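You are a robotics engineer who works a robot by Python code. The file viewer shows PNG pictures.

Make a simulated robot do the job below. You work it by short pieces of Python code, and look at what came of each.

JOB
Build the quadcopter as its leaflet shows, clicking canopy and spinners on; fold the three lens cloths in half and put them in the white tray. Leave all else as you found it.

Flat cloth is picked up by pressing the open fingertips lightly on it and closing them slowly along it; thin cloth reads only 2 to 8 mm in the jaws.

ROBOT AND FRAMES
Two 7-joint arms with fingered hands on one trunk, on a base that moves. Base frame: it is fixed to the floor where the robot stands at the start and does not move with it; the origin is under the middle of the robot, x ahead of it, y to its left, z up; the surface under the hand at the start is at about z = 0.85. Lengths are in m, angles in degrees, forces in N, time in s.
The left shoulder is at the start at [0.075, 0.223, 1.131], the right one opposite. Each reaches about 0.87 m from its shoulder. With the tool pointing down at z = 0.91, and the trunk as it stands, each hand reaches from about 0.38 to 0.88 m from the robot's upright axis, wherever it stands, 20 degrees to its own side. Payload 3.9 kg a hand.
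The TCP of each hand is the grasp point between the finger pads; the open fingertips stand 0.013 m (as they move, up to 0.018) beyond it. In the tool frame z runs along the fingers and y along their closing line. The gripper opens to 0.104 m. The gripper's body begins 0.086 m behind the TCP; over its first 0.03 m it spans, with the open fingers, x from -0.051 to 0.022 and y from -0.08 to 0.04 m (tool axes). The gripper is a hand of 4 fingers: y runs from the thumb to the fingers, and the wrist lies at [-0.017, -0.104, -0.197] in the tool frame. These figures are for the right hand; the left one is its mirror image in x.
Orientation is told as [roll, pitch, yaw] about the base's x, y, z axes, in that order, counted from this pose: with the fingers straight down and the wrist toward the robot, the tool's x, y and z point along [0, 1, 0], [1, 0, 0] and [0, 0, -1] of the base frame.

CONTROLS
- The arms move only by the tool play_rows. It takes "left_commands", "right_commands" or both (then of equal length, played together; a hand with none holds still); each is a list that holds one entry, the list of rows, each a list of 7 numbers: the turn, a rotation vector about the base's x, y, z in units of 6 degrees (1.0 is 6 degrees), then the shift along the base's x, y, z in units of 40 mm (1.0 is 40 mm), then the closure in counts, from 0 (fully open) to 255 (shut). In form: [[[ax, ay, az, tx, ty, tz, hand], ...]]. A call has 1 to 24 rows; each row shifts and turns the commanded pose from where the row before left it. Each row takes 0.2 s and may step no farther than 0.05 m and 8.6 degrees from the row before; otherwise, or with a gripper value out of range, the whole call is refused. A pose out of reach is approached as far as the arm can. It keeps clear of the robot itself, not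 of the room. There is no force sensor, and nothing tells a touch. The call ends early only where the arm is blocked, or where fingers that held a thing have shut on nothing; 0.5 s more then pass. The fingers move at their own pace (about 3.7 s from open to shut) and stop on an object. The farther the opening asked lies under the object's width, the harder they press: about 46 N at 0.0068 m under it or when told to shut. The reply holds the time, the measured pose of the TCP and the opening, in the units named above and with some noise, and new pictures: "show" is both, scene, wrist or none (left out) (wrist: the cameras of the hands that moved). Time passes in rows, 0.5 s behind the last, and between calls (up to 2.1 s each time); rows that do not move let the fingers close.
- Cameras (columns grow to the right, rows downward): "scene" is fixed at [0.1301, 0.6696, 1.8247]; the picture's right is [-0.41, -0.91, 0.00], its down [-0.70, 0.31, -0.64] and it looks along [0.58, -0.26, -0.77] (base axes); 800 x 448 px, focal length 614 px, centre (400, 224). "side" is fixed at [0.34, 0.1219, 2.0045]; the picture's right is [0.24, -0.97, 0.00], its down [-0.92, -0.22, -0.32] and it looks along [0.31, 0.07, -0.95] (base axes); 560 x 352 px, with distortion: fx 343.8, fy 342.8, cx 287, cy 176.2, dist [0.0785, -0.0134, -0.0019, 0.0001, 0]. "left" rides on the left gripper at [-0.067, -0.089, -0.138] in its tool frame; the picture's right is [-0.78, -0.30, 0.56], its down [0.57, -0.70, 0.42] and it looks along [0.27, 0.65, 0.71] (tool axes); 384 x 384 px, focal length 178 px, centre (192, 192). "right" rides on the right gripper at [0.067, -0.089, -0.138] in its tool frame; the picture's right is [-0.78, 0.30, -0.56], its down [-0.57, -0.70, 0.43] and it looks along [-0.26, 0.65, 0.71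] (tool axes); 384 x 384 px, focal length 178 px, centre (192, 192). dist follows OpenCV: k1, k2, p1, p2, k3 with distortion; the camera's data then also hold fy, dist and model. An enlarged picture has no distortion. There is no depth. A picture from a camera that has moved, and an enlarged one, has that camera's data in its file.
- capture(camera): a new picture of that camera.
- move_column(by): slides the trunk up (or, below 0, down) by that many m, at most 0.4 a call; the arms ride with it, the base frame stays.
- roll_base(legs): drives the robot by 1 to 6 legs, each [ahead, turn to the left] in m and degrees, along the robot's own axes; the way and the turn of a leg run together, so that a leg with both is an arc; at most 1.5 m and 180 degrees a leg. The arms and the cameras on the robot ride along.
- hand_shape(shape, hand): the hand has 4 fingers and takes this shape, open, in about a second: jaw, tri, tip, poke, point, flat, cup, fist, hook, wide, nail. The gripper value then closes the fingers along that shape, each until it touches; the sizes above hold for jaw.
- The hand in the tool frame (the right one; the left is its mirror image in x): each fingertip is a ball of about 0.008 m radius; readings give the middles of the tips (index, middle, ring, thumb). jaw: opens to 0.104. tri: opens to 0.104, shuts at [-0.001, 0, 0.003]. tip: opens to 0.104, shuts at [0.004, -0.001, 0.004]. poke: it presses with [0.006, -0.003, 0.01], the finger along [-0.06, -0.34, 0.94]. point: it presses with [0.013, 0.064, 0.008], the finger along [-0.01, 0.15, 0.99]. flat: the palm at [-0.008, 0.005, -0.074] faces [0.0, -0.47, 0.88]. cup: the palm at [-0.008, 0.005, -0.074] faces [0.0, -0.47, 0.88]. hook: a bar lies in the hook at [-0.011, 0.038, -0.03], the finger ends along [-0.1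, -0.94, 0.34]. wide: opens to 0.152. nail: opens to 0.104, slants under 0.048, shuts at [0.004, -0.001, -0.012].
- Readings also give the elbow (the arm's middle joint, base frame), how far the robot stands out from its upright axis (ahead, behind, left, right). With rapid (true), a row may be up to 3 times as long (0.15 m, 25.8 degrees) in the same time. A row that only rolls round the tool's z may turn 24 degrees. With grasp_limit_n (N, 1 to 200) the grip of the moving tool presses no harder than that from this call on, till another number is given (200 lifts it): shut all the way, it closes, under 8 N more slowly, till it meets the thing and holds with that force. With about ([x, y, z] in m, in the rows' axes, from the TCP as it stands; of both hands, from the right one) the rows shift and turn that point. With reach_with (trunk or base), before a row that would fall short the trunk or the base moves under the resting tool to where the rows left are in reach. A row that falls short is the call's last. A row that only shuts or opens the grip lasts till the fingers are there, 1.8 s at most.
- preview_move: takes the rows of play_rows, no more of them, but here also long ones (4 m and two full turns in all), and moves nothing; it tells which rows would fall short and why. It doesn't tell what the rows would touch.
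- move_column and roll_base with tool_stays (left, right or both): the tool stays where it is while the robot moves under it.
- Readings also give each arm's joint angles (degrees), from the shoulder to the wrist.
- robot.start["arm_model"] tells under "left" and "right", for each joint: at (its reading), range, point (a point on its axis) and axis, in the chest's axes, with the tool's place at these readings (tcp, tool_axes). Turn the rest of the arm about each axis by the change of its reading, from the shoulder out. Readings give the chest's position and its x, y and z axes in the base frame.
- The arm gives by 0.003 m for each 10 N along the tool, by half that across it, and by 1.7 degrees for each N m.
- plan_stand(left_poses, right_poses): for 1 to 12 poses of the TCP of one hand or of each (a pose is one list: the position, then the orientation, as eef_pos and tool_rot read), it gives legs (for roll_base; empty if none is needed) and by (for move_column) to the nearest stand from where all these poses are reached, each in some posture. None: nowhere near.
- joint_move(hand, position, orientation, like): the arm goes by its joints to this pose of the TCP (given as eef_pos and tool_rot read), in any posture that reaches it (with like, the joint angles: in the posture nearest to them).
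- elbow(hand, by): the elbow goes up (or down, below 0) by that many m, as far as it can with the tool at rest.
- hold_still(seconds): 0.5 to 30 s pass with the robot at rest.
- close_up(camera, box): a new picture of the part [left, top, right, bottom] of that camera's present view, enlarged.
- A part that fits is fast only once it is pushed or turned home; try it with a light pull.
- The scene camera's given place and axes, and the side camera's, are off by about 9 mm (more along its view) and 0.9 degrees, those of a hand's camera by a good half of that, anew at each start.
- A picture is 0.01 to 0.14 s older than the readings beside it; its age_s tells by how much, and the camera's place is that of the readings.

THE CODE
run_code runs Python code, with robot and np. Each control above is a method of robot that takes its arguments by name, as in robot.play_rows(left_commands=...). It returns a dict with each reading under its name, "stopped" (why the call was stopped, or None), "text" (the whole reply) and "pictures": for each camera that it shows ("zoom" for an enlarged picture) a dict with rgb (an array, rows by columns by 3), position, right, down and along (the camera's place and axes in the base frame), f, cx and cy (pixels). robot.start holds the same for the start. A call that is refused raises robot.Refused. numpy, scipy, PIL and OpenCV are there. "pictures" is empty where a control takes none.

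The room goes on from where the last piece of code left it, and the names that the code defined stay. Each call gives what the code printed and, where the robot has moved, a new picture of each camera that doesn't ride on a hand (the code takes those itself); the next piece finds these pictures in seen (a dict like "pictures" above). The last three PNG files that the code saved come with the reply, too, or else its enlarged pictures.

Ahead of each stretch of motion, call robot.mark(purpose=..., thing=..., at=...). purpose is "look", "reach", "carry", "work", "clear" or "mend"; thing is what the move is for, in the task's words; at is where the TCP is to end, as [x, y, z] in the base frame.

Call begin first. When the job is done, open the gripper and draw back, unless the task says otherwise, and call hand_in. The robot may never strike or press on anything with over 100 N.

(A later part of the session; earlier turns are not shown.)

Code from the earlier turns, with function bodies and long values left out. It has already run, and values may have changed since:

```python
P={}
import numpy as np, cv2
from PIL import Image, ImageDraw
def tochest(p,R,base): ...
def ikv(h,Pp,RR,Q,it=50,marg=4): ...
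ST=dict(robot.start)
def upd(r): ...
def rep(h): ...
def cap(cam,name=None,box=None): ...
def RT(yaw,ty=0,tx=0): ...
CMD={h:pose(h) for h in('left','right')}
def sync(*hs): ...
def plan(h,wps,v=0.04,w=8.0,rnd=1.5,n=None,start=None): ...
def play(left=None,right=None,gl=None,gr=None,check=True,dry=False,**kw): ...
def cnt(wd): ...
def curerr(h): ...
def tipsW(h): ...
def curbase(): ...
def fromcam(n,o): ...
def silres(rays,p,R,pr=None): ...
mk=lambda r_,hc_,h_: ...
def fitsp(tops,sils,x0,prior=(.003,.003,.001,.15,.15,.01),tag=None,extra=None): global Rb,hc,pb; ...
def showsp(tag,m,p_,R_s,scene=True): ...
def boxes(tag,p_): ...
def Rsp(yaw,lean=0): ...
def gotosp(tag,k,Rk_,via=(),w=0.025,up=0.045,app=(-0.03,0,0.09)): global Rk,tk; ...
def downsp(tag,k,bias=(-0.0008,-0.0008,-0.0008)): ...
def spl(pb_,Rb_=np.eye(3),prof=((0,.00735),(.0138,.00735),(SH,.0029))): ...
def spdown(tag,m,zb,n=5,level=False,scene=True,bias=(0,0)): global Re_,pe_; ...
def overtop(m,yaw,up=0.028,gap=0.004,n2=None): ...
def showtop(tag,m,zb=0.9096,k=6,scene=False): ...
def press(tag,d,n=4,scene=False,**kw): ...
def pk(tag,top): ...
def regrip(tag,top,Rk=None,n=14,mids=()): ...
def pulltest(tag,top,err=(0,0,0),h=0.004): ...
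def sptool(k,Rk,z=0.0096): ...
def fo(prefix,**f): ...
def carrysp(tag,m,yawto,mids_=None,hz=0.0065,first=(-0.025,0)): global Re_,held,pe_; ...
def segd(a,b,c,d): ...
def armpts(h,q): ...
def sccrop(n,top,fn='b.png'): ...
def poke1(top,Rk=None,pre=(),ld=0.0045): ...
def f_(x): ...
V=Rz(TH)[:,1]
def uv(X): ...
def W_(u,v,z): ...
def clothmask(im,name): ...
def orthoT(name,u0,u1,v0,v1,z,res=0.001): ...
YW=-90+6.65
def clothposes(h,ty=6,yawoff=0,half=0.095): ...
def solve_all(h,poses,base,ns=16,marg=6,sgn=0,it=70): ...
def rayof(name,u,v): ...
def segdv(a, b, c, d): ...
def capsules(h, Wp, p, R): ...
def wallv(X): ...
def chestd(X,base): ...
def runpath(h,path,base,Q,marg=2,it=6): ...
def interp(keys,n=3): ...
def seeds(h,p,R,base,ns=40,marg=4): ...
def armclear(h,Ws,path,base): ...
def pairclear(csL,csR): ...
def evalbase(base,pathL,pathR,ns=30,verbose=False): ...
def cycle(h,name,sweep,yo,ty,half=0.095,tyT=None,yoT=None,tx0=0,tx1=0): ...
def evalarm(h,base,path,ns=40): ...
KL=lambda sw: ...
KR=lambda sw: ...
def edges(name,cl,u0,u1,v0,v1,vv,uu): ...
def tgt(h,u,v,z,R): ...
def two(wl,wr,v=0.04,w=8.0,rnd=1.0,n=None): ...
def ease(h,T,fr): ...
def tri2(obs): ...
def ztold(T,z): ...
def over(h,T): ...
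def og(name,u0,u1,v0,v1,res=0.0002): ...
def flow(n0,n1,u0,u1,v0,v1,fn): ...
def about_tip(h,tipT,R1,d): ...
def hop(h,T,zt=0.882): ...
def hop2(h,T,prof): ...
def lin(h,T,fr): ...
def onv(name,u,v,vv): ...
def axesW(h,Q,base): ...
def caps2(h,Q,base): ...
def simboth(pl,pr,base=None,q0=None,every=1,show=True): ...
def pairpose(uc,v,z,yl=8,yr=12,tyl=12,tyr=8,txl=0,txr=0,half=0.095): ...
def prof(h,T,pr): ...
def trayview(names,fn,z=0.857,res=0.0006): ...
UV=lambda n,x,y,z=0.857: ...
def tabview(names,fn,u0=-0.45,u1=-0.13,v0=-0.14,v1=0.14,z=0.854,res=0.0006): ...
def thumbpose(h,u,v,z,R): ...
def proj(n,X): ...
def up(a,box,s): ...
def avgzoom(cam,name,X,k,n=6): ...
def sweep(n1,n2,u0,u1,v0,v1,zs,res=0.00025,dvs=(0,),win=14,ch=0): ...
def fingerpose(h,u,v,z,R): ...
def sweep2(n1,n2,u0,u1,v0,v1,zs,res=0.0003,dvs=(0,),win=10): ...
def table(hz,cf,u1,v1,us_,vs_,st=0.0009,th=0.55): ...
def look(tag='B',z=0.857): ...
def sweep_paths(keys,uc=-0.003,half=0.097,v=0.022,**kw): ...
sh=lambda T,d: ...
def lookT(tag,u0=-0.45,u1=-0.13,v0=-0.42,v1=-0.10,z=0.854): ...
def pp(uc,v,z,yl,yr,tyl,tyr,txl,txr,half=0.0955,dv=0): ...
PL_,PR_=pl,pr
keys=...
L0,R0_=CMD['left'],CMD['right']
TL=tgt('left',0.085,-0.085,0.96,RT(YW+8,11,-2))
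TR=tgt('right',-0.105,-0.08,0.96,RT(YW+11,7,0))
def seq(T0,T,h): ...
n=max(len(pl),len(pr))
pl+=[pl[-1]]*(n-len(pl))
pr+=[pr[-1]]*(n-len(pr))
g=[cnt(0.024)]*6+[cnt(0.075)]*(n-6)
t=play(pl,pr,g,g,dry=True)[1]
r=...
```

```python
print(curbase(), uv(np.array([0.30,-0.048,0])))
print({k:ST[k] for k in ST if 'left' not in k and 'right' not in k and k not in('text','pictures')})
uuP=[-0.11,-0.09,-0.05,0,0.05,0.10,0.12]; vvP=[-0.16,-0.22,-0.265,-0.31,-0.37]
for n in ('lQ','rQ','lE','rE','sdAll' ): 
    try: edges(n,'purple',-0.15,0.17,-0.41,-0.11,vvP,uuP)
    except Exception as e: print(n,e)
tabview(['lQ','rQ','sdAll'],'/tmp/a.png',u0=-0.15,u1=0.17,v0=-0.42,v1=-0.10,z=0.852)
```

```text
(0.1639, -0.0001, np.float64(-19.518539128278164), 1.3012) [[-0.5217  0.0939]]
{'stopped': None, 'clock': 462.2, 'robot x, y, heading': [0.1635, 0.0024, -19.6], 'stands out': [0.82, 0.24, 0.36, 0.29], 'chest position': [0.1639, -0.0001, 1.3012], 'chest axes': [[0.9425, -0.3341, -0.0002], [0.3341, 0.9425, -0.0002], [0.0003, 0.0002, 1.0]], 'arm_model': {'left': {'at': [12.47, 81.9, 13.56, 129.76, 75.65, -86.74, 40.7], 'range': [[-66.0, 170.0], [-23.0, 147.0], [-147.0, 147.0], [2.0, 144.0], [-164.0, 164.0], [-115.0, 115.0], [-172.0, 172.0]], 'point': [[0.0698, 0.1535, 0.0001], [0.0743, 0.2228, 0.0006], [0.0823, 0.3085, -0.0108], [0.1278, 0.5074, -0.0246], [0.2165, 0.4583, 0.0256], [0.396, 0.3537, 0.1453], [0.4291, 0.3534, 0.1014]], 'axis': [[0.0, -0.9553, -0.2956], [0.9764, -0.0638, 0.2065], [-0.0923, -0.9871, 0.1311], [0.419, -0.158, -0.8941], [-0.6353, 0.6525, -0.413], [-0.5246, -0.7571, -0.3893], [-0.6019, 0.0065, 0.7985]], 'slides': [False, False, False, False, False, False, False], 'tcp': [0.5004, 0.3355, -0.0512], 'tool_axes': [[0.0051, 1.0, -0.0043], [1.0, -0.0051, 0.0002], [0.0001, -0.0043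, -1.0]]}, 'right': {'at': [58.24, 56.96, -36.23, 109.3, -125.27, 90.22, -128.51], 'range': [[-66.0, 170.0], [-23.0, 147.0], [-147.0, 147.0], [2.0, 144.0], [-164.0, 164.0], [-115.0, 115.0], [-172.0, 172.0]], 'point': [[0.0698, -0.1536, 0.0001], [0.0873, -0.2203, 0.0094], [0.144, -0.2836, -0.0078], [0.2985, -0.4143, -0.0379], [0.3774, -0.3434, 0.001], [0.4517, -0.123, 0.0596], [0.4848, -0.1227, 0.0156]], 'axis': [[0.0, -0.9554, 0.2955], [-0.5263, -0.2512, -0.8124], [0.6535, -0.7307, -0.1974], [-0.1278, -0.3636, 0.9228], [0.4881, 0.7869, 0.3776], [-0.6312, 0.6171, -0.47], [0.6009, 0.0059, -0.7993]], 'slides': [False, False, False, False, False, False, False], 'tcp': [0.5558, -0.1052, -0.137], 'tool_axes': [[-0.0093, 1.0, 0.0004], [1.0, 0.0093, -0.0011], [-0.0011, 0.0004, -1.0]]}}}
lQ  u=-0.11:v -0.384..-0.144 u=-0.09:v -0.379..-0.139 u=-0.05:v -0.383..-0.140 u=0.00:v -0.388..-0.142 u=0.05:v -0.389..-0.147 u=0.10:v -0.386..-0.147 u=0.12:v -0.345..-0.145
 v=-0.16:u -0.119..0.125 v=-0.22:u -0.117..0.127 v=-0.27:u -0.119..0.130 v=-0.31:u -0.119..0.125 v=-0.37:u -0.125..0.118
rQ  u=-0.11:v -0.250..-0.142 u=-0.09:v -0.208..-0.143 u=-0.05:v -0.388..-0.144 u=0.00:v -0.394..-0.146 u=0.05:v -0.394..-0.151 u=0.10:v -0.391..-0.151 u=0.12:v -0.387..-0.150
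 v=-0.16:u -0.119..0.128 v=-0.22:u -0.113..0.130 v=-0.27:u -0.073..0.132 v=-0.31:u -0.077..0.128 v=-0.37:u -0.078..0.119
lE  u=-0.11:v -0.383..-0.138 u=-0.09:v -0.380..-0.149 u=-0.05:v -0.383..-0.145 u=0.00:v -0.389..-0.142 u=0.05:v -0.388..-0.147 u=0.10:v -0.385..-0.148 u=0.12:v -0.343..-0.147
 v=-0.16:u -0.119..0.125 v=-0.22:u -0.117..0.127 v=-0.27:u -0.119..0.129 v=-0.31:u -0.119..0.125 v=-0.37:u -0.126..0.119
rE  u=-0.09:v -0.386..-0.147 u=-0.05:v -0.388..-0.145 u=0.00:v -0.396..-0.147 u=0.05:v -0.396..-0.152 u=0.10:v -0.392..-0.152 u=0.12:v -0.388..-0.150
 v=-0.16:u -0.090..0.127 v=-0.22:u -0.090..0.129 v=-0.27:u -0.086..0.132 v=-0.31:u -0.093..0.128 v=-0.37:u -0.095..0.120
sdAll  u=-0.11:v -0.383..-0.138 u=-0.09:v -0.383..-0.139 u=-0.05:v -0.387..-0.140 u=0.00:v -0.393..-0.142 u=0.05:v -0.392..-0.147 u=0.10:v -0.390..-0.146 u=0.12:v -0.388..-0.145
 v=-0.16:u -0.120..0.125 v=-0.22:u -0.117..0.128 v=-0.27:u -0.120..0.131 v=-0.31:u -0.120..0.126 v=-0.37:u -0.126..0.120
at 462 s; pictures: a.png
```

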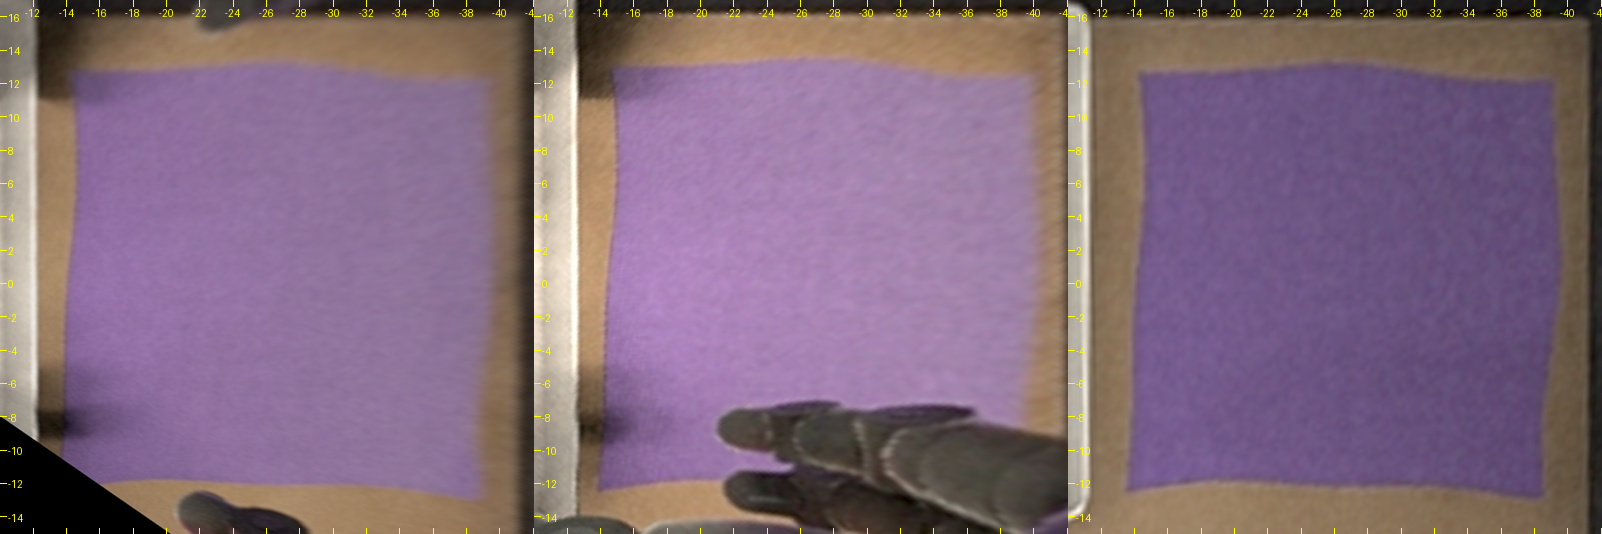

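```python
def simbase(b0,b1,q0,TL,TR,n=8):
    q=dict(q0)
    for s in np.linspace(0,1,n+1)[1:]:
        b=tuple(np.array(b0)+(np.array(b1)-np.array(b0))*s)
        import io,contextlib
        buf=io.StringIO()
        with contextlib.redirect_stdout(buf): q=simboth([TL],[TR],base=b,q0=q,show=True)
    print(buf.getvalue().split('\n')[0]); return q
q0={h:ST[h+'_joint angles'] for h in('left','right')}
b0=curbase(); hd=np.radians(b0[2])
def purplepath(sweep=+1):
    G_=(ztold(tgt('left',0.101,-0.268,0.86,RT(YW+2,6,-1)),0.861),ztold(tgt('right',-0.091,-0.261,0.86,RT(YW+5,2,-1)),0.861))
    keys=[pp(0.005,-0.2,0.93,4,7,8,4,-1,-1),(sh(G_[0],[0,0,0.02]),sh(G_[1],[0,0,0.02])),G_,pp(0.005,-0.25,0.92,3,6,7,3,-1,-1),pp(0.003,-0.20,1.0,5,8,8,4,0,0)]
    if sweep>0: keys+=[pp(0,-0.07,1.01,6,10,9,5,2,4),pp(0,-0.06,0.97,6,10,9,5,2,4),pp(0,0.04,0.895,6,10,9,5,8,12),pp(0,0.05,0.97,6,10,9,5,8,12)]
    else: keys+=[pp(0,0.06,1.01,6,10,9,5,8,12),pp(0,0.05,0.97,6,10,9,5,8,12),pp(0,-0.045,0.895,6,10,9,5,2,4),pp(0,-0.05,0.97,6,10,9,5,2,4)]
    return two([k[0] for k in keys],[k[1] for k in keys],v=0.035,rnd=0.5)
pl,pr=purplepath(+1)
for d,z in ((0.145,1.21),(0.13,1.2),(0.11,1.17),(0.16,1.24),(0.18,1.28)):
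    b1=(b0[0]+d*np.cos(hd),b0[1]+d*np.sin(hd),b0[2],z); bm=(b1[0],b1[1],b0[2],b0[3])
    print('---',d,z); q=simbase(b0,bm,q0,CMD['left'],CMD['right']); q=simbase(bm,b1,q,CMD['left'],CMD['right'])
    simboth(pl,pr,base=b1,q0=q,every=100 if d!=0.145 else 3)
```

```text
--- 0.145 1.21
0 L [ 0.089 -0.081  0.96 ] [ 52  57 -68 102  56 -37   6] True w 0.045 | R [ 101   18 -107   94 -106   84  -26] True w 0.114 | pair 0.027
0 L [ 0.089 -0.081  0.96 ] [ 58  63 -64 109  65 -45   5] True w 0.045 | R [ 109   26 -101  100  -99   89  -31] True w 0.096 | pair 0.027
0 L [ 0.092 -0.105  0.954] [ 60  58 -65 104  66 -45   4] True w 0.041 | R [ 108   29 -102  101 -100   88  -32] True w 0.083 | pair 0.027
3 L [ 0.103 -0.2    0.928] [ 67  38 -68  80  74 -45  -6] True w 0.025 | R [ 105   38 -109   99 -104   83  -40] True w 0.038 | pair 0.026
6 L [ 0.104 -0.264  0.865] [ 70  19 -69  53  81 -42 -21] True w 0.022 | R [  98   39 -114   92 -108   77  -43] True w 0.020 | pair 0.026
9 L [ 0.102 -0.225  0.954] [ 72  35 -68  76  77 -48  -7] True w 0.025 | R [ 107   44 -109  100 -102   83  -45] True w 0.020 | pair 0.025
12 L [ 0.1   -0.151  1.004] [ 70  51 -65  94  77 -53  -2] True w 0.029 | R [ 112   40 -103  101  -95   88  -43] True w 0.048 | pair 0.026
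15 L [ 0.098 -0.062  0.995] [ 64  65 -62 107  79 -51  -4] True w 0.032 | R [112  28 -99  97 -92  89 -36] True w 0.096 | pair 0.026
18 L [0.098 0.004 0.925] [ 56  72 -65 110  78 -46  -8] True w 0.032 | R [106  15 -99  88 -93  84 -31] True w 0.140 | pair 0.026
21 L [0.098 0.05  0.946] [ 55  79 -63 114  84 -49 -13] True w 0.032 | R [107  11 -95  85 -90  86 -31] True w 0.161 | pair 0.025
22 L [0.098 0.054 0.971] [ 57  81 -61 115  87 -51 -13] True w 0.032 | R [109  12 -93  85 -89  88 -32] True w 0.160 | pair 0.025
min pair 0.025 wallL 0.022 wallR 0.017 ok True True
--- 0.13 1.2
0 L [ 0.089 -0.081  0.96 ] [ 53  55 -69  99  59 -37   3] True w 0.045 | R [ 101   19 -107   92 -106   83  -28] True w 0.118 | pair 0.027
0 L [ 0.089 -0.081  0.96 ] [ 60  62 -64 106  68 -46   3] True w 0.045 | R [ 110   27 -101   98  -99   89  -34] True w 0.099 | pair 0.027
0 L [ 0.092 -0.105  0.954] [ 62  57 -65 101  69 -46   1] True w 0.041 | R [ 109   30 -102   99  -99   88  -35] True w 0.087 | pair 0.027
22 L [0.098 0.054 0.971] [ 59  79 -61 111  89 -53 -15] True w 0.032 | R [109  13 -93  83 -88  88 -35] True w 0.163 | pair 0.025
min pair 0.025 wallL 0.022 wallR 0.024 ok True True
--- 0.11 1.17
0 L [ 0.089 -0.081  0.96 ] [ 55  53 -69  93  62 -37  -1] True w 0.045 | R [ 100   19 -107   88 -106   82  -31] True w 0.125 | pair 0.027
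0 L [ 0.089 -0.081  0.96 ] [ 64  60 -62 102  74 -49  -1] True w 0.045 | R [112  30 -99  96 -97  90 -39] True w 0.103 | pair 0.027
0 L [ 0.092 -0.105  0.954] [ 66  55 -63  97  74 -49  -2] True w 0.041 | R [ 111   32 -101   96  -98   89  -40] True w 0.091 | pair 0.027
22 L [0.098 0.054 0.971] [ 63  77 -60 107  92 -57 -17] True w 0.032 | R [111  15 -92  81 -86  90 -39] True w 0.168 | pair 0.025
min pair 0.025 wallL 0.022 wallR 0.031 ok True True
--- 0.16 1.24
0 L [ 0.089 -0.081  0.96 ] [ 50  59 -68 106  53 -37   8] True w 0.045 | R [ 101   18 -107   96 -106   85  -24] True w 0.109 | pair 0.027
0 L [ 0.089 -0.081  0.96 ] [ 55  63 -66 111  60 -42   8] True w 0.045 | R [ 107   24 -102  101 -101   88  -26] True w 0.096 | pair 0.027
0 L [ 0.092 -0.105  0.954] [ 57  58 -67 106  61 -43   7] True w 0.041 | R [ 106   26 -104  101 -102   87  -28] True w 0.083 | pair 0.027
22 L [0.098 0.054 0.971] [ 54  82 -64 117  83 -47 -11] True w 0.032 | R [106  10 -94  86 -91  87 -28] True w 0.159 | pair 0.025
min pair 0.025 wallL 0.022 wallR 0.015 ok True True
--- 0.18 1.28
0 L [ 0.089 -0.081  0.96 ] [ 48  61 -68 110  50 -38  12] True w 0.045 | R [ 102   17 -106   99 -106   86  -20] True w 0.104 | pair 0.027
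0 L [ 0.089 -0.081  0.96 ] [ 50  63 -67 112  52 -39  12] True w 0.045 | R [ 104   19 -105  101 -104   87  -21] True w 0.099 | pair 0.027
0 L [ 0.092 -0.105  0.954] [ 52  58 -68 107  54 -40  10] True w 0.041 | R [ 103   22 -107  101 -105   86  -23] True w 0.086 | pair 0.027
22 L [0.098 0.054 0.971] [ 51  83 -68 120  77 -41  -8] True w 0.032 | R [103   6 -96  86 -94  85 -24] True w 0.160 | pair 0.025
min pair 0.025 wallL 0.022 wallR 0.015 ok True True
at 462 s; pictures: none, as the robot has not moved
```

```python
import io,contextlib
def simq(pl,pr,base,q0):
    Qs={};C_={};ok_=True
    for h,path in(('left',pl),('right',pr)):
        q=np.array([q0[h]],float); L=[]
        for p,R in path:
            a,b_=tochest(p,R,base); q,ok,_=ikv(h,a[None],b_[None],q,it=15,marg=1); L.append(q[0]); ok_&=bool(ok[0])
        Qs[h]=np.array(L); C_[h]=caps2(h,Qs[h],base)
    pc=np.min([segdv(a,b_,c,d)-r_-s for a,b_,r_ in C_['left'] for c,d,s in C_['right']])
    wl={h:np.min([np.minimum(wallv(a),wallv(b_))-r_ for a,b_,r_ in C_[h]]) for h in C_}
    zl=min(C_['left'][0][1][:,2].min(),C_['right'][0][1][:,2].min())-0.06
    return Qs,ok_,pc,wl,zl
def arc(b,d,t):
    hd=np.radians(b[2]); tr=np.radians(t); ch=d if abs(t)<1e-6 else 2*d/tr*np.sin(tr/2)
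    return b[0]+ch*np.cos(hd+tr/2),b[1]+ch*np.sin(hd+tr/2),b[2]+t
res=[]
for d in (0.06,0.08,0.10,0.12,0.14):
  for t in (-8,0,8):
    for z in (1.14,1.18,1.22):
        q=dict(q0)
        for s in (0.34,0.67,1): 
            Qs,_,_,_,_=simq([CMD['left']],[CMD['right']],arc(b0,d*s,t*s)+(b0[3]+(z-b0[3])*s,),q); q={h:Qs[h][-1] for h in Qs}
        b1=arc(b0,d,t)+(z,)
        Qs,ok_,pc,wl,zl=simq(pl[::2],pr[::2],b1,q)
        res.append((d,t,z,ok_,round(pc,3),round(wl['right'],3),round(zl,3),int(Qs['left'][:,3].min()),int(Qs['right'][:,1].min())))
for r_ in res:
    if r_[3] and r_[7]>28: print(r_)
```

```text
(0.08, -8, 1.14, True, np.float64(0.025), np.float64(0.063), np.float64(1.041), 42, 2)
(0.08, -8, 1.18, True, np.float64(0.025), np.float64(0.066), np.float64(1.067), 32, 0)
(0.1, -8, 1.14, True, np.float64(0.025), np.float64(0.049), np.float64(1.036), 56, 3)
(0.1, -8, 1.18, True, np.float64(0.025), np.float64(0.052), np.float64(1.059), 51, 0)
(0.1, -8, 1.22, True, np.float64(0.025), np.float64(0.057), np.float64(1.084), 43, -2)
(0.12, -8, 1.14, True, np.float64(0.025), np.float64(0.036), np.float64(1.033), 66, 3)
(0.12, -8, 1.18, True, np.float64(0.025), np.float64(0.039), np.float64(1.056), 62, 0)
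(0.12, -8, 1.22, True, np.float64(0.025), np.float64(0.044), np.float64(1.08), 56, -2)
(0.12, 0, 1.14, True, np.float64(0.025), np.float64(0.023), np.float64(1.038), 46, 14)
(0.12, 0, 1.18, True, np.float64(0.025), np.float64(0.027), np.float64(1.063), 39, 11)
(0.14, -8, 1.14, True, np.float64(0.025), np.float64(0.023), np.float64(1.032), 74, 3)
(0.14, -8, 1.18, True, np.float64(0.025), np.float64(0.026), np.float64(1.055), 70, 0)
(0.14, -8, 1.22, True, np.float64(0.025), np.float64(0.032), np.float64(1.079), 66, -2)
(0.14, 0, 1.14, True, np.float64(0.025), np.float64(0.011), np.float64(1.034), 58, 14)
(0.14, 0, 1.18, True, np.float64(0.025), np.float64(0.016), np.float64(1.057), 54, 11)
(0.14, 0, 1.22, True, np.float64(0.025), np.float64(0.022), np.float64(1.081), 47, 8)
at 462 s; pictures: none, as the robot has not moved
```

```python
robot.mark(purpose='reach',thing='purple lens cloth',at=[float(x) for x in W_(-0.091,-0.261,0.861)])
r=upd(robot.roll_base(legs=[[0.105,-7]],tool_stays='both')); print(r['stopped'],r['robot x, y, heading'],r['chest position']); rep('left'); rep('right')
if not r['stopped']:
    r=upd(robot.move_column(by=-0.11,tool_stays='both')); print(r['stopped'],r['robot x, y, heading'],r['chest position']); rep('left'); rep('right')
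sync(); print(curbase())
```

```text
None [0.2596, -0.0425, -26.7] [0.2585, -0.04, 1.3002]
left pos [0.9256, -0.1484, 0.959] rot [10.7, -3.0, -74.1] w 0.0745 elb [0.6871, 0.2419, 1.2349] q [48.8, 63.7, -65.4, 99.0, 61.9, -34.6, 1.8]
right pos [0.7309, -0.1656, 0.9585] rot [6.9, 0.3, -71.7] w 0.0748 elb [0.527, -0.3281, 1.3482] q [100.9, 9.5, -104.7, 79.7, -106.4, 81.5, -37.6]
None [0.2596, -0.0425, -26.7] [0.2585, -0.0401, 1.1911]
left pos [0.9258, -0.1481, 0.9589] rot [10.7, -3.0, -74.2] w 0.0745 elb [0.6889, 0.2561, 1.1749] q [56.5, 71.1, -60.3, 106.5, 72.9, -44.1, 0.6]
right pos [0.7309, -0.1651, 0.9588] rot [6.9, 0.2, -71.7] w 0.0748 elb [0.5097, -0.3491, 1.302] q [110.0, 18.4, -97.3, 86.7, -99.5, 88.2, -42.7]
(0.2585, -0.0401, np.float64(-26.4164376195773), 1.1911)
at 468 s; pictures: scene, side
```

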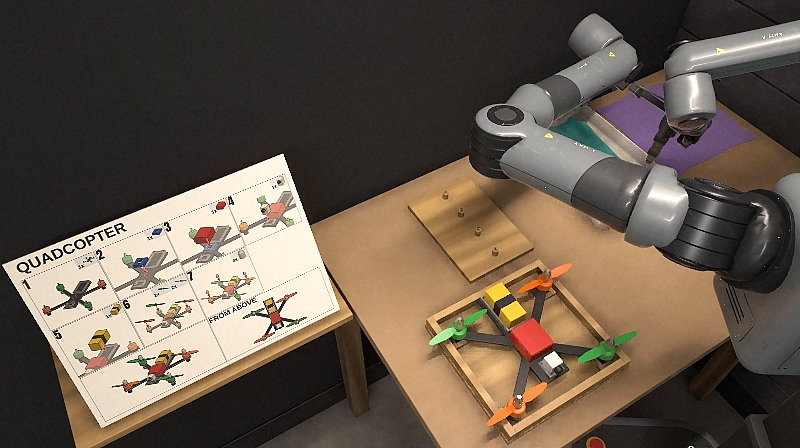

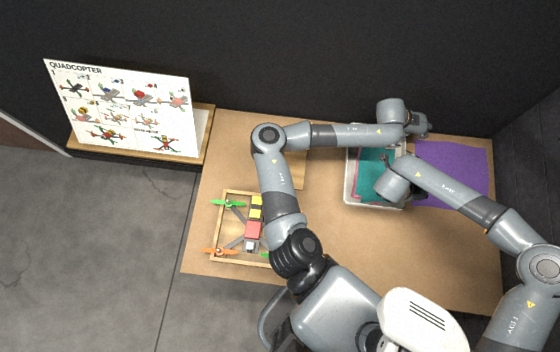

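```python
cap('left','lR'); cap('right','rR')
for n in ('lR','rR'): edges(n,'purple',-0.15,0.17,-0.41,-0.11,vvP,uuP)
print(curerr('left'),curerr('right'))
pl,pr=purplepath(+1); simboth(pl,pr,every=3); print(play(pl,pr,cnt(0.075),cnt(0.075),dry=True)[1][:300])
pl,pr=purplepath(-1); print(play(pl,pr,cnt(0.075),cnt(0.075),dry=True)[1][:300])
```

```text
lR  u=-0.11:v -0.383..-0.147 u=-0.09:v -0.379..-0.138 u=-0.05:v -0.382..-0.140 u=0.00:v -0.388..-0.142 u=0.05:v -0.387..-0.147 u=0.10:v -0.385..-0.147 u=0.12:v -0.337..-0.144
 v=-0.16:u -0.119..0.125 v=-0.22:u -0.117..0.127 v=-0.27:u -0.119..0.129 v=-0.31:u -0.119..0.125 v=-0.37:u -0.125..0.118
rR  u=-0.11:v -0.246..-0.142 u=-0.09:v -0.204..-0.143 u=-0.05:v -0.390..-0.145 u=0.00:v -0.397..-0.146 u=0.05:v -0.396..-0.152 u=0.10:v -0.393..-0.152 u=0.12:v -0.392..-0.151
 v=-0.16:u -0.118..0.128 v=-0.22:u -0.111..0.130 v=-0.27:u -0.072..0.133 v=-0.31:u -0.076..0.129 v=-0.37:u -0.078..0.120
[ 0.0008 -0.0028 -0.001   0.0141 -0.0094 -0.0067] [ 0.0018 -0.003   0.0008 -0.0008 -0.0022 -0.0054]
0 L [ 0.091 -0.102  0.953] [ 59  66 -61 102  73 -45  -1] True w 0.042 | R [ 109   20  -99   87 -100   87  -44] True w 0.107 | pair 0.028
3 L [ 0.1   -0.199  0.929] [ 67  46 -64  78  79 -48 -11] True w 0.028 | R [ 105   28 -104   83 -103   83  -52] True w 0.067 | pair 0.025
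6 L [ 0.1   -0.265  0.865] [ 70  25 -65  48  86 -45 -27] True w 0.025 | R [  98   28 -108   76 -106   77  -55] True w 0.051 | pair 0.024
9 L [ 0.099 -0.227  0.953] [ 71  41 -64  72  82 -50 -12] True w 0.028 | R [ 106   33 -104   84 -101   83  -56] True w 0.051 | pair 0.024
12 L [ 0.097 -0.153  1.004] [ 69  57 -61  90  83 -55  -7] True w 0.032 | R [111  29 -98  86 -96  88 -54] True w 0.076 | pair 0.024
15 L [ 0.095 -0.063  0.996] [ 62  72 -59 103  86 -53  -9] True w 0.035 | R [112  19 -95  82 -93  89 -48] True w 0.120 | pair 0.024
18 L [0.095 0.003 0.926] [ 54  78 -61 106  85 -47 -14] True w 0.035 | R [106   7 -96  74 -94  85 -43] True w 0.160 | pair 0.024
21 L [0.095 0.05  0.946] [ 53  86 -59 110  92 -50 -18] True w 0.035 | R [108   3 -92  70 -91  87 -44] True w 0.182 | pair 0.023
22 L [0.095 0.053 0.971] [ 54  88 -57 110  94 -52 -19] True w 0.035 | R [110   4 -90  71 -90  89 -44] True w 0.182 | pair 0.023
min pair 0.023 wallL 0.025 wallR 0.047 ok True True
every row is in reach
left fingertips at the last pose, as now bent (base frame): [[0.917, -0.062, 0.96], [0.938, -0.058, 0.963], [0.938, -0.013, 1.03], [0.907, 0.028, 0.974]]
right fingertips at the last pose, as now bent (base frame): [[0.75, -0.078, 0.956], [0.728, -0.084, 0.955], [0.694, -0.054,
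every row is in reach
left fingertips at the last pose, as now bent (base frame): [[0.929, -0.159, 0.905], [0.95, -0.154, 0.908], [0.949, -0.103, 0.969], [0.918, -0.068, 0.909]]
right fingertips at the last pose, as now bent (base frame): [[0.761, -0.175, 0.903], [0.74, -0.181, 0.901], [0.704, -0.14
at 468 s; pictures: scene, side
```

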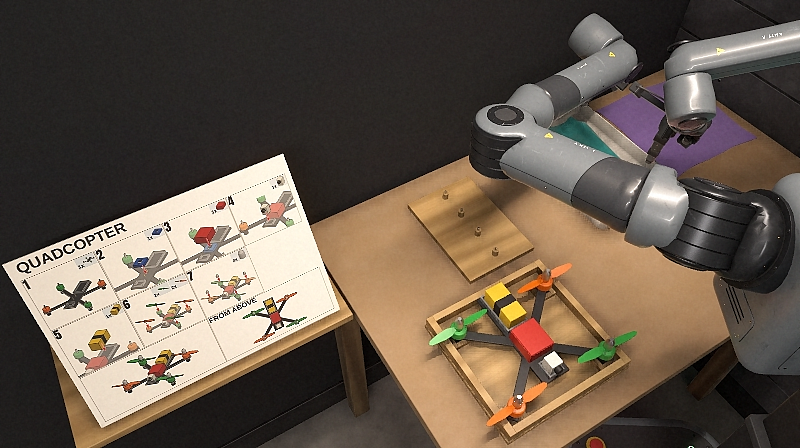

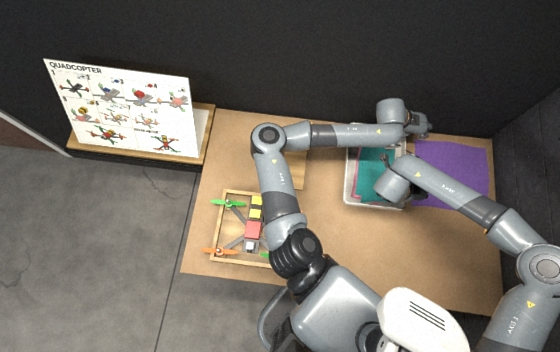

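```python
RlP=RT(YW+0,4,-1.3); RrP=RT(YW+3,0,-0.6)
GL=ztold(tgt('left',0.100,-0.2675,0.86,RlP),0.8606); GRt=ztold(tgt('right',-0.092,-0.2615,0.86,RrP),0.8604)
wl=[sh(GL,0.05*V+[0,0,0.062]),sh(GL,0.004*V+[0,0,0.026])]; wr=[sh(GRt,0.05*V+[0,0,0.062]),sh(GRt,0.004*V+[0,0,0.026])]
pl,pr=two(wl,wr,v=0.036)
pl+=[sh(GL,[0,0,z]) for z in (0.013,0.004,0)]; pr+=[sh(GRt,[0,0,z]) for z in (0.013,0.004,0)]
simboth(pl,pr,every=3); t=play(pl,pr,cnt(0.078),cnt(0.078),dry=True)[1]; print(t[:100])
if t.startswith('every'):
    r=play(pl,pr,cnt(0.078),cnt(0.078)); print(r['stopped'],uv(tipsW('right')).round(3),tipsW('right')[:,2].round(4),uv(tipsW('left')).round(3),tipsW('left')[:,2].round(4))
    print('elbow wall',wallv(np.array(ST['right_elbow']))-0.06)
    lookT('S',u0=-0.15,u1=0.17)
```

```text
0 L [ 0.09  -0.093  0.955] [ 58  68 -61 103  74 -45  -1] True w 0.043 | R [ 109   20  -98   86 -100   88  -44] True w 0.111 | pair 0.027
3 L [ 0.098 -0.191  0.929] [ 66  46 -63  77  86 -49 -18] True w 0.028 | R [ 104   25 -103   80 -100   86  -52] True w 0.076 | pair 0.025
6 L [ 0.099 -0.261  0.887] [ 71  26 -63  49  90 -48 -31] True w 0.023 | R [  99   28 -107   75 -103   81  -57] True w 0.054 | pair 0.025
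9 L [ 0.099 -0.265  0.861] [ 71  22 -62  42  91 -47 -35] True w 0.023 | R [  97   27 -108   73 -104   79  -57] True w 0.056 | pair 0.025
min pair 0.025 wallL 0.023 wallR 0.054 ok True True
every row is in reach
left fingertips at the last pose, as now bent (base frame): [[0.953, -0.379, 0
left pos [0.9586, -0.3327, 0.8631] rot [3.6, -2.1, -82.5] w 0.078 elb [0.6949, 0.014, 1.123] q [70.2, 22.2, -60.9, 42.4, 89.1, -47.4, -33.9]
   lag mm [ 0.1 -0.5  2.5] deg [-0.03 -0.24  0.45] tips [-0.0105, 0.0451, 0.0044] [0.0007, -0.0479, 0.0028]
right pos [0.7666, -0.3488, 0.8615] rot [0.1, -0.4, -79.9] w 0.0788 elb [0.496, -0.414, 1.242] q [96.6, 26.8, -107.9, 72.7, -104.4, 78.9, -56.8]
   lag mm [ 0.4 -0.5  1.1] deg [ 0.17 -0.19  0.14] tips [0.0115, 0.0457, 0.0033] [-0.0004, -0.0477, 0.0029]
None [[-0.079 -0.308]
 [-0.102 -0.31 ]
 [-0.124 -0.257]
 [-0.096 -0.215]] [0.859  0.8582 0.9149 0.8585] [[ 0.086 -0.313]
 [ 0.107 -0.313]
 [ 0.122 -0.26 ]
 [ 0.097 -0.22 ]] [0.8582 0.8604 0.9189 0.859 ]
elbow wall 0.05424638399999998
at 470 s; pictures: scene, side, hands.png, tv.png
```

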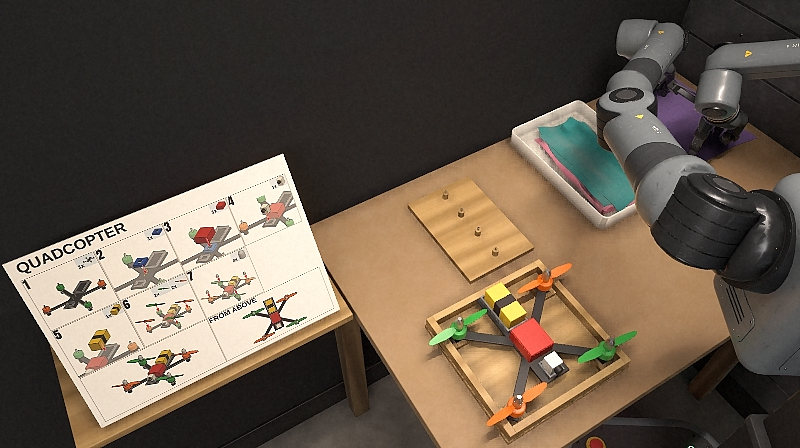

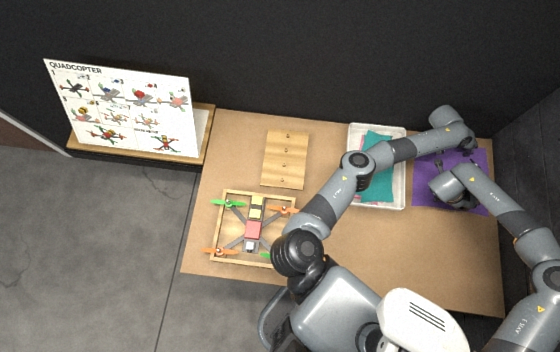

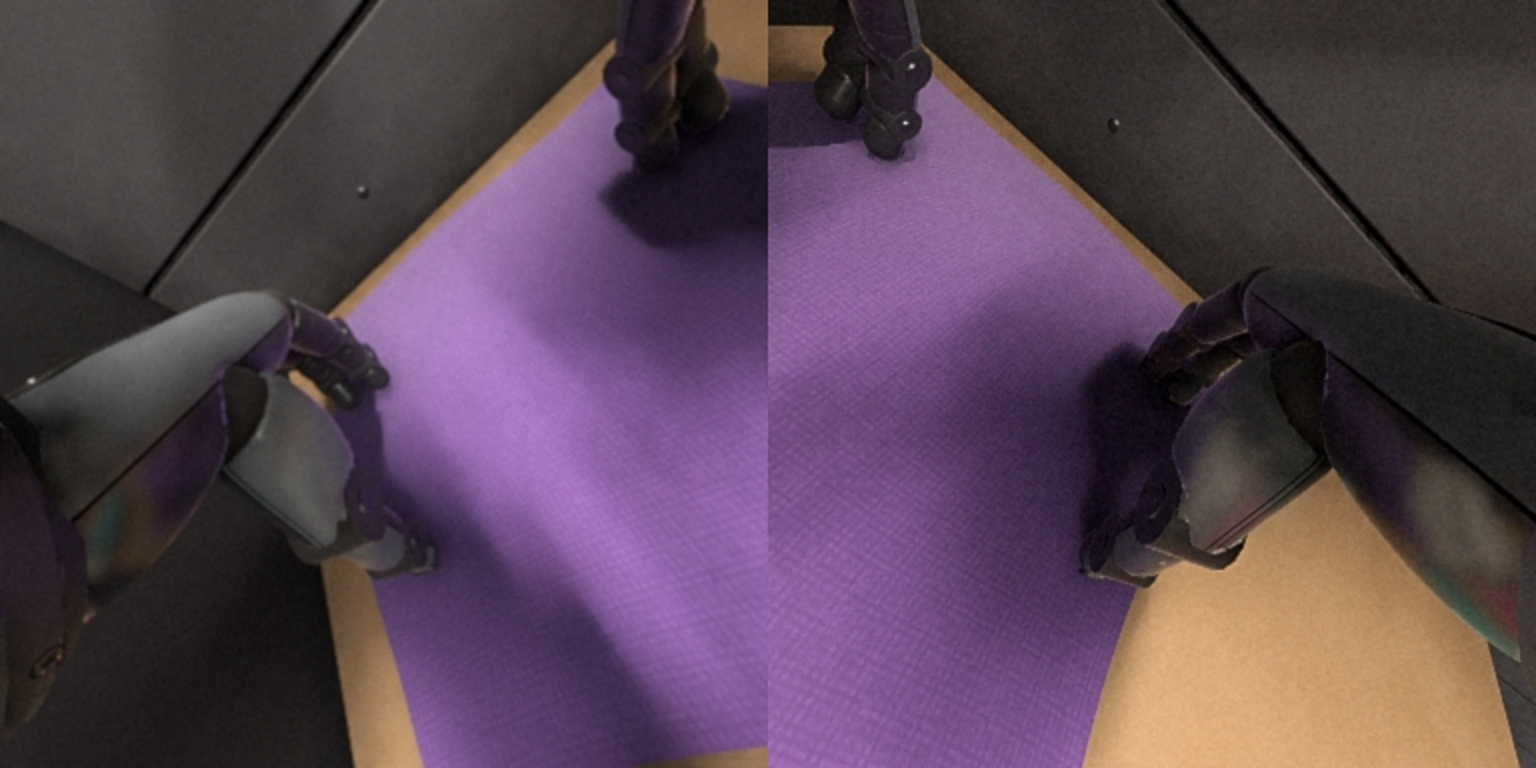

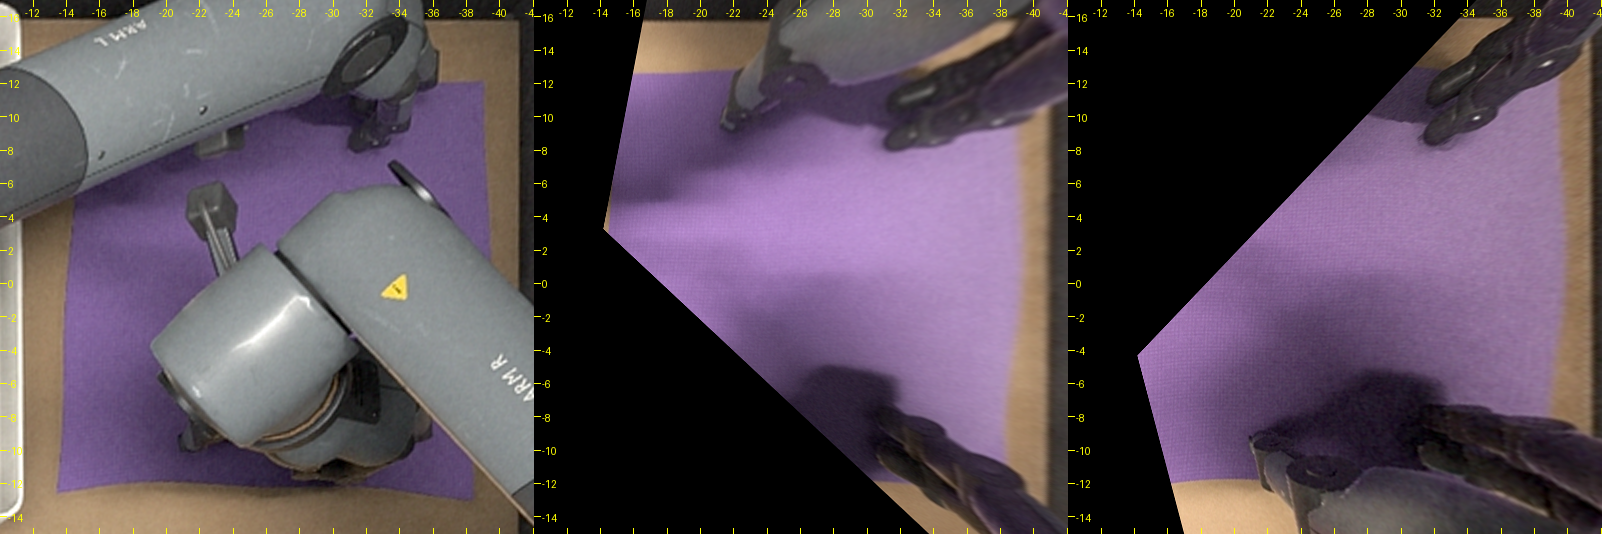

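```python
GL=ztold(tgt('left',0.100,-0.2675,0.86,RT(YW+0,4,-1.6)),0.8608); GRt=ztold(tgt('right',-0.092,-0.2615,0.86,RT(YW+3,0,-0.8)),0.8600)
robot.mark(purpose='work',thing='purple lens cloth',at=[float(x) for x in GRt[0]])
r=play([GL]*8,[GRt]*8,255,255,grasp_limit_n=18); print(r['stopped'])
if r['stopped']: sync()
print(uv(tipsW('right')).round(3),tipsW('right')[:,2].round(4),uv(tipsW('left')).round(3),tipsW('left')[:,2].round(4))
lookT('T',u0=-0.15,u1=0.17)
for n in ('dT','lT','rT'): edges(n,'purple',-0.15,0.17,-0.41,-0.11,[-0.18,-0.34],[-0.11,-0.09,-0.05,0,0.05,0.085,0.11])
```

```text
left pos [0.9611, -0.334, 0.8642] rot [3.5, -3.0, -82.4] w 0.0502 elb [0.6939, 0.0121, 1.123] q [70.3, 21.7, -60.1, 41.0, 89.9, -47.1, -35.5]
   lag mm [-1.7 -1.9  3.4] deg [-0.27 -0.18 -0.  ] tips [-0.0085, 0.0263, 0.0035] [0.0001, -0.0477, 0.0026]
right pos [0.7674, -0.3484, 0.8622] rot [0.1, -0.4, -80.0] w 0.0365 elb [0.4972, -0.4131, 1.2418] q [96.6, 26.6, -107.8, 72.3, -104.3, 78.9, -57.0]
   lag mm [-0.3 -1.1  2.2] deg [ 0.26 -0.07  0.05] tips [0.0073, 0.0185, 0.0033] [0.0, -0.0302, 0.003]
None
[[-0.084 -0.281]
 [-0.102 -0.293]
 [-0.123 -0.257]
 [-0.094 -0.232]] [0.8595 0.8586 0.9156 0.8593] [[ 0.09  -0.296]
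 [ 0.109 -0.284]
 [ 0.124 -0.261]
 [ 0.098 -0.222]] [0.8603 0.8606 0.9197 0.8594]
dT  u=-0.11:v -0.248..-0.170 u=-0.09:v -0.232..-0.169 u=-0.05:v -0.194..-0.164 u=0.00:v -0.220..-0.160 u=0.05:v -0.380..-0.159 u=0.09:v -0.380..-0.206 u=0.11:v -0.381..-0.263
 v=-0.18:u -0.125..0.073 v=-0.34:u 0.071..0.113
lT  u=-0.11:v -0.362..-0.321 u=-0.09:v -0.363..-0.286 u=-0.05:v -0.370..-0.233 u=0.00:v -0.379..-0.180 u=0.05:v -0.381..-0.151 u=0.09:v -0.380..-0.151 u=0.11:v -0.321..-0.156
 v=-0.18:u -0.000..0.125 v=-0.34:u -0.134..0.118
rT  u=-0.11:v -0.298..-0.158 u=-0.09:v -0.372..-0.155 u=-0.05:v -0.377..-0.153 u=0.00:v -0.385..-0.181 u=0.05:v -0.387..-0.228 u=0.09:v -0.386..-0.271 u=0.11:v -0.386..-0.286
 v=-0.18:u -0.121..-0.001 v=-0.34:u -0.085..0.108
at 473 s; pictures: scene, side, hands.png, tv.png
```

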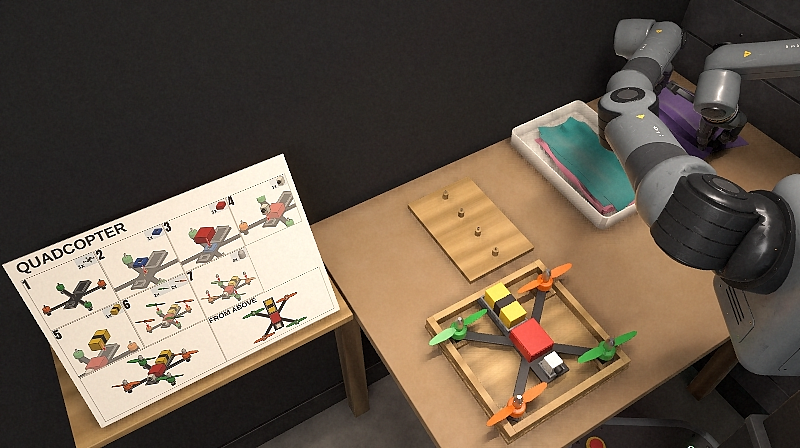

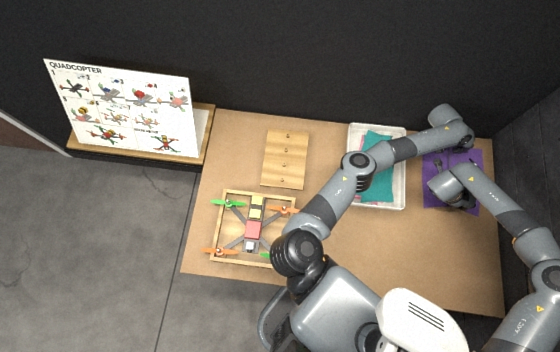

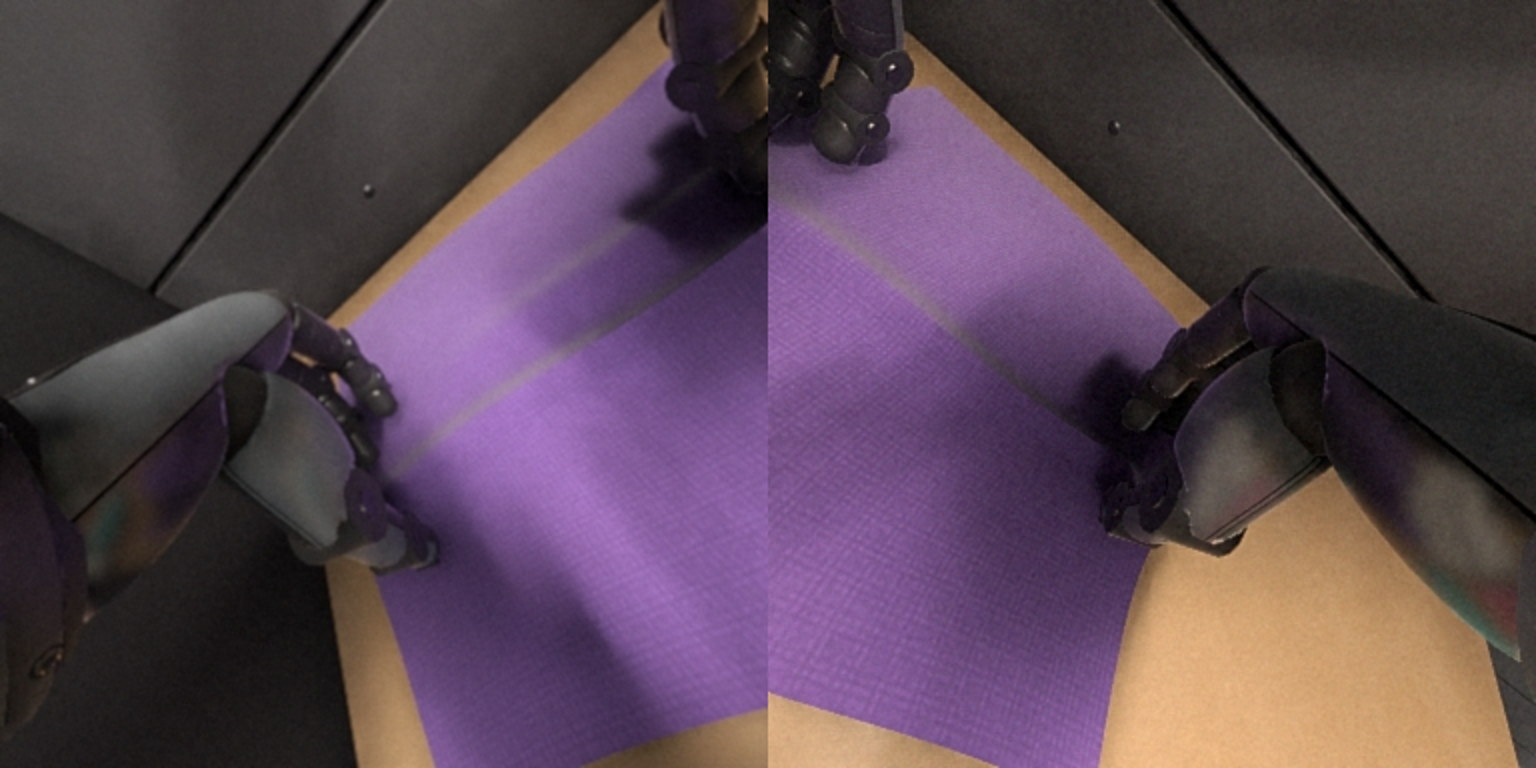

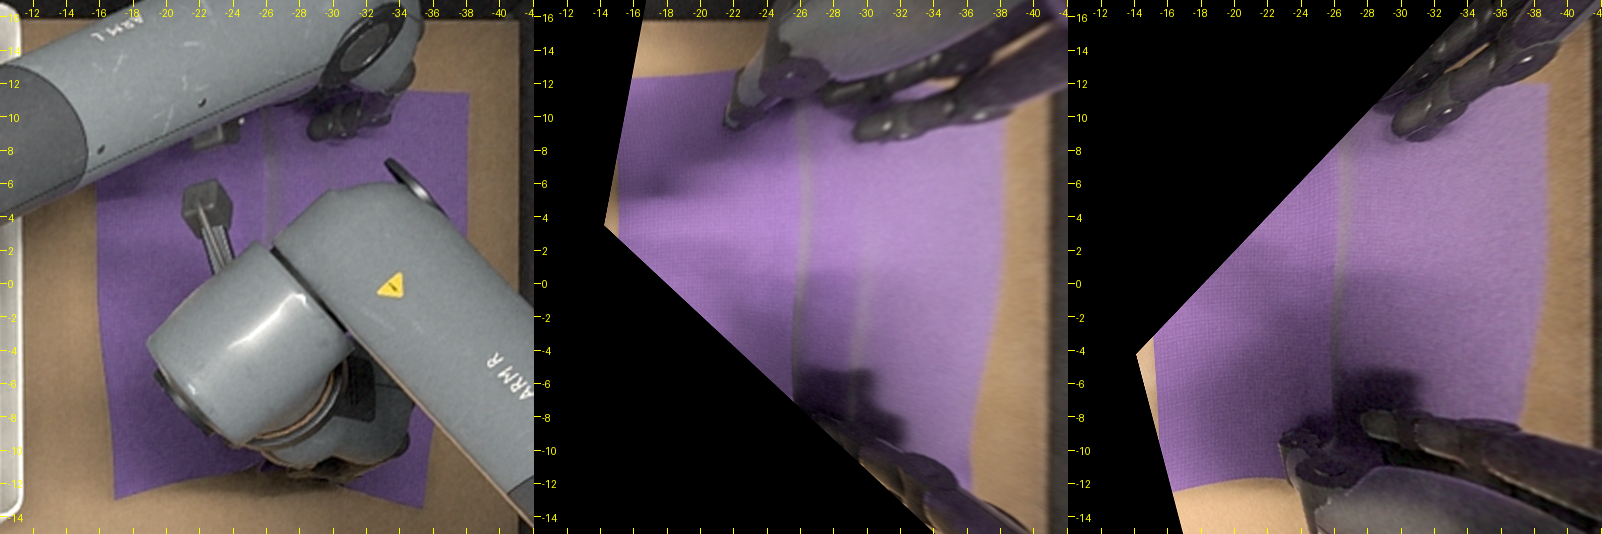

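```python
r=robot.capture(camera='side'); print([k for k in r.keys()])
if 'left_fingertips' in r: upd(r)
print(ST['clock'],ST['left_grip_width'],ST['right_grip_width'],ST['left_fingertips'],ST['right_fingertips'])
print(uv(tipsW('right')).round(3),tipsW('right')[:,2].round(4),uv(tipsW('left')).round(3),tipsW('left')[:,2].round(4))
lookT('T',u0=-0.15,u1=0.17)
for n in ('dT','lT','rT'): edges(n,'purple',-0.15,0.17,-0.41,-0.11,[-0.18,-0.34],[-0.11,-0.09,-0.05,0,0.05,0.085,0.11])
```

```text
['stopped', 'text', 'taken', 'pictures']
472.2 0.0502 0.0365 [[-0.0085, 0.0263, 0.0035], [0.0108, 0.0144, 0.0042], [0.0299, -0.0067, -0.0544], [0.0001, -0.0477, 0.0026]] [[0.0073, 0.0185, 0.0033], [-0.0109, 0.0299, 0.0042], [-0.0302, -0.0066, -0.0532], [0.0, -0.0302, 0.003]]
[[-0.084 -0.281]
 [-0.102 -0.293]
 [-0.123 -0.257]
 [-0.094 -0.232]] [0.8595 0.8586 0.9156 0.8593] [[ 0.09  -0.296]
 [ 0.109 -0.284]
 [ 0.124 -0.261]
 [ 0.098 -0.222]] [0.8603 0.8606 0.9197 0.8594]
dT  u=-0.11:v -0.253..-0.177 u=-0.09:v -0.225..-0.176 u=-0.05:v -0.195..-0.173 u=0.00:v -0.222..-0.172 u=0.05:v -0.377..-0.174 u=0.09:v -0.376..-0.205 u=0.11:v -0.376..-0.263
 v=-0.18:u -0.125..0.074 v=-0.34:u 0.063..0.116
lT  u=-0.11:v -0.355..-0.304 u=-0.09:v -0.358..-0.279 u=-0.05:v -0.366..-0.234 u=0.00:v -0.375..-0.180 u=0.05:v -0.376..-0.174 u=0.09:v -0.374..-0.173 u=0.11:v -0.375..-0.171
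 v=-0.18:u -0.000..0.124 v=-0.34:u -0.135..0.101
rT  u=-0.11:v -0.246..-0.179 u=-0.09:v -0.363..-0.178 u=-0.05:v -0.372..-0.175 u=0.00:v -0.381..-0.179 u=0.05:v -0.381..-0.227 u=0.09:v -0.379..-0.260 u=0.11:v -0.379..-0.319
 v=-0.18:u -0.126..0.001 v=-0.34:u -0.090..0.119
at 474 s; pictures: hands.png, tv.png
```

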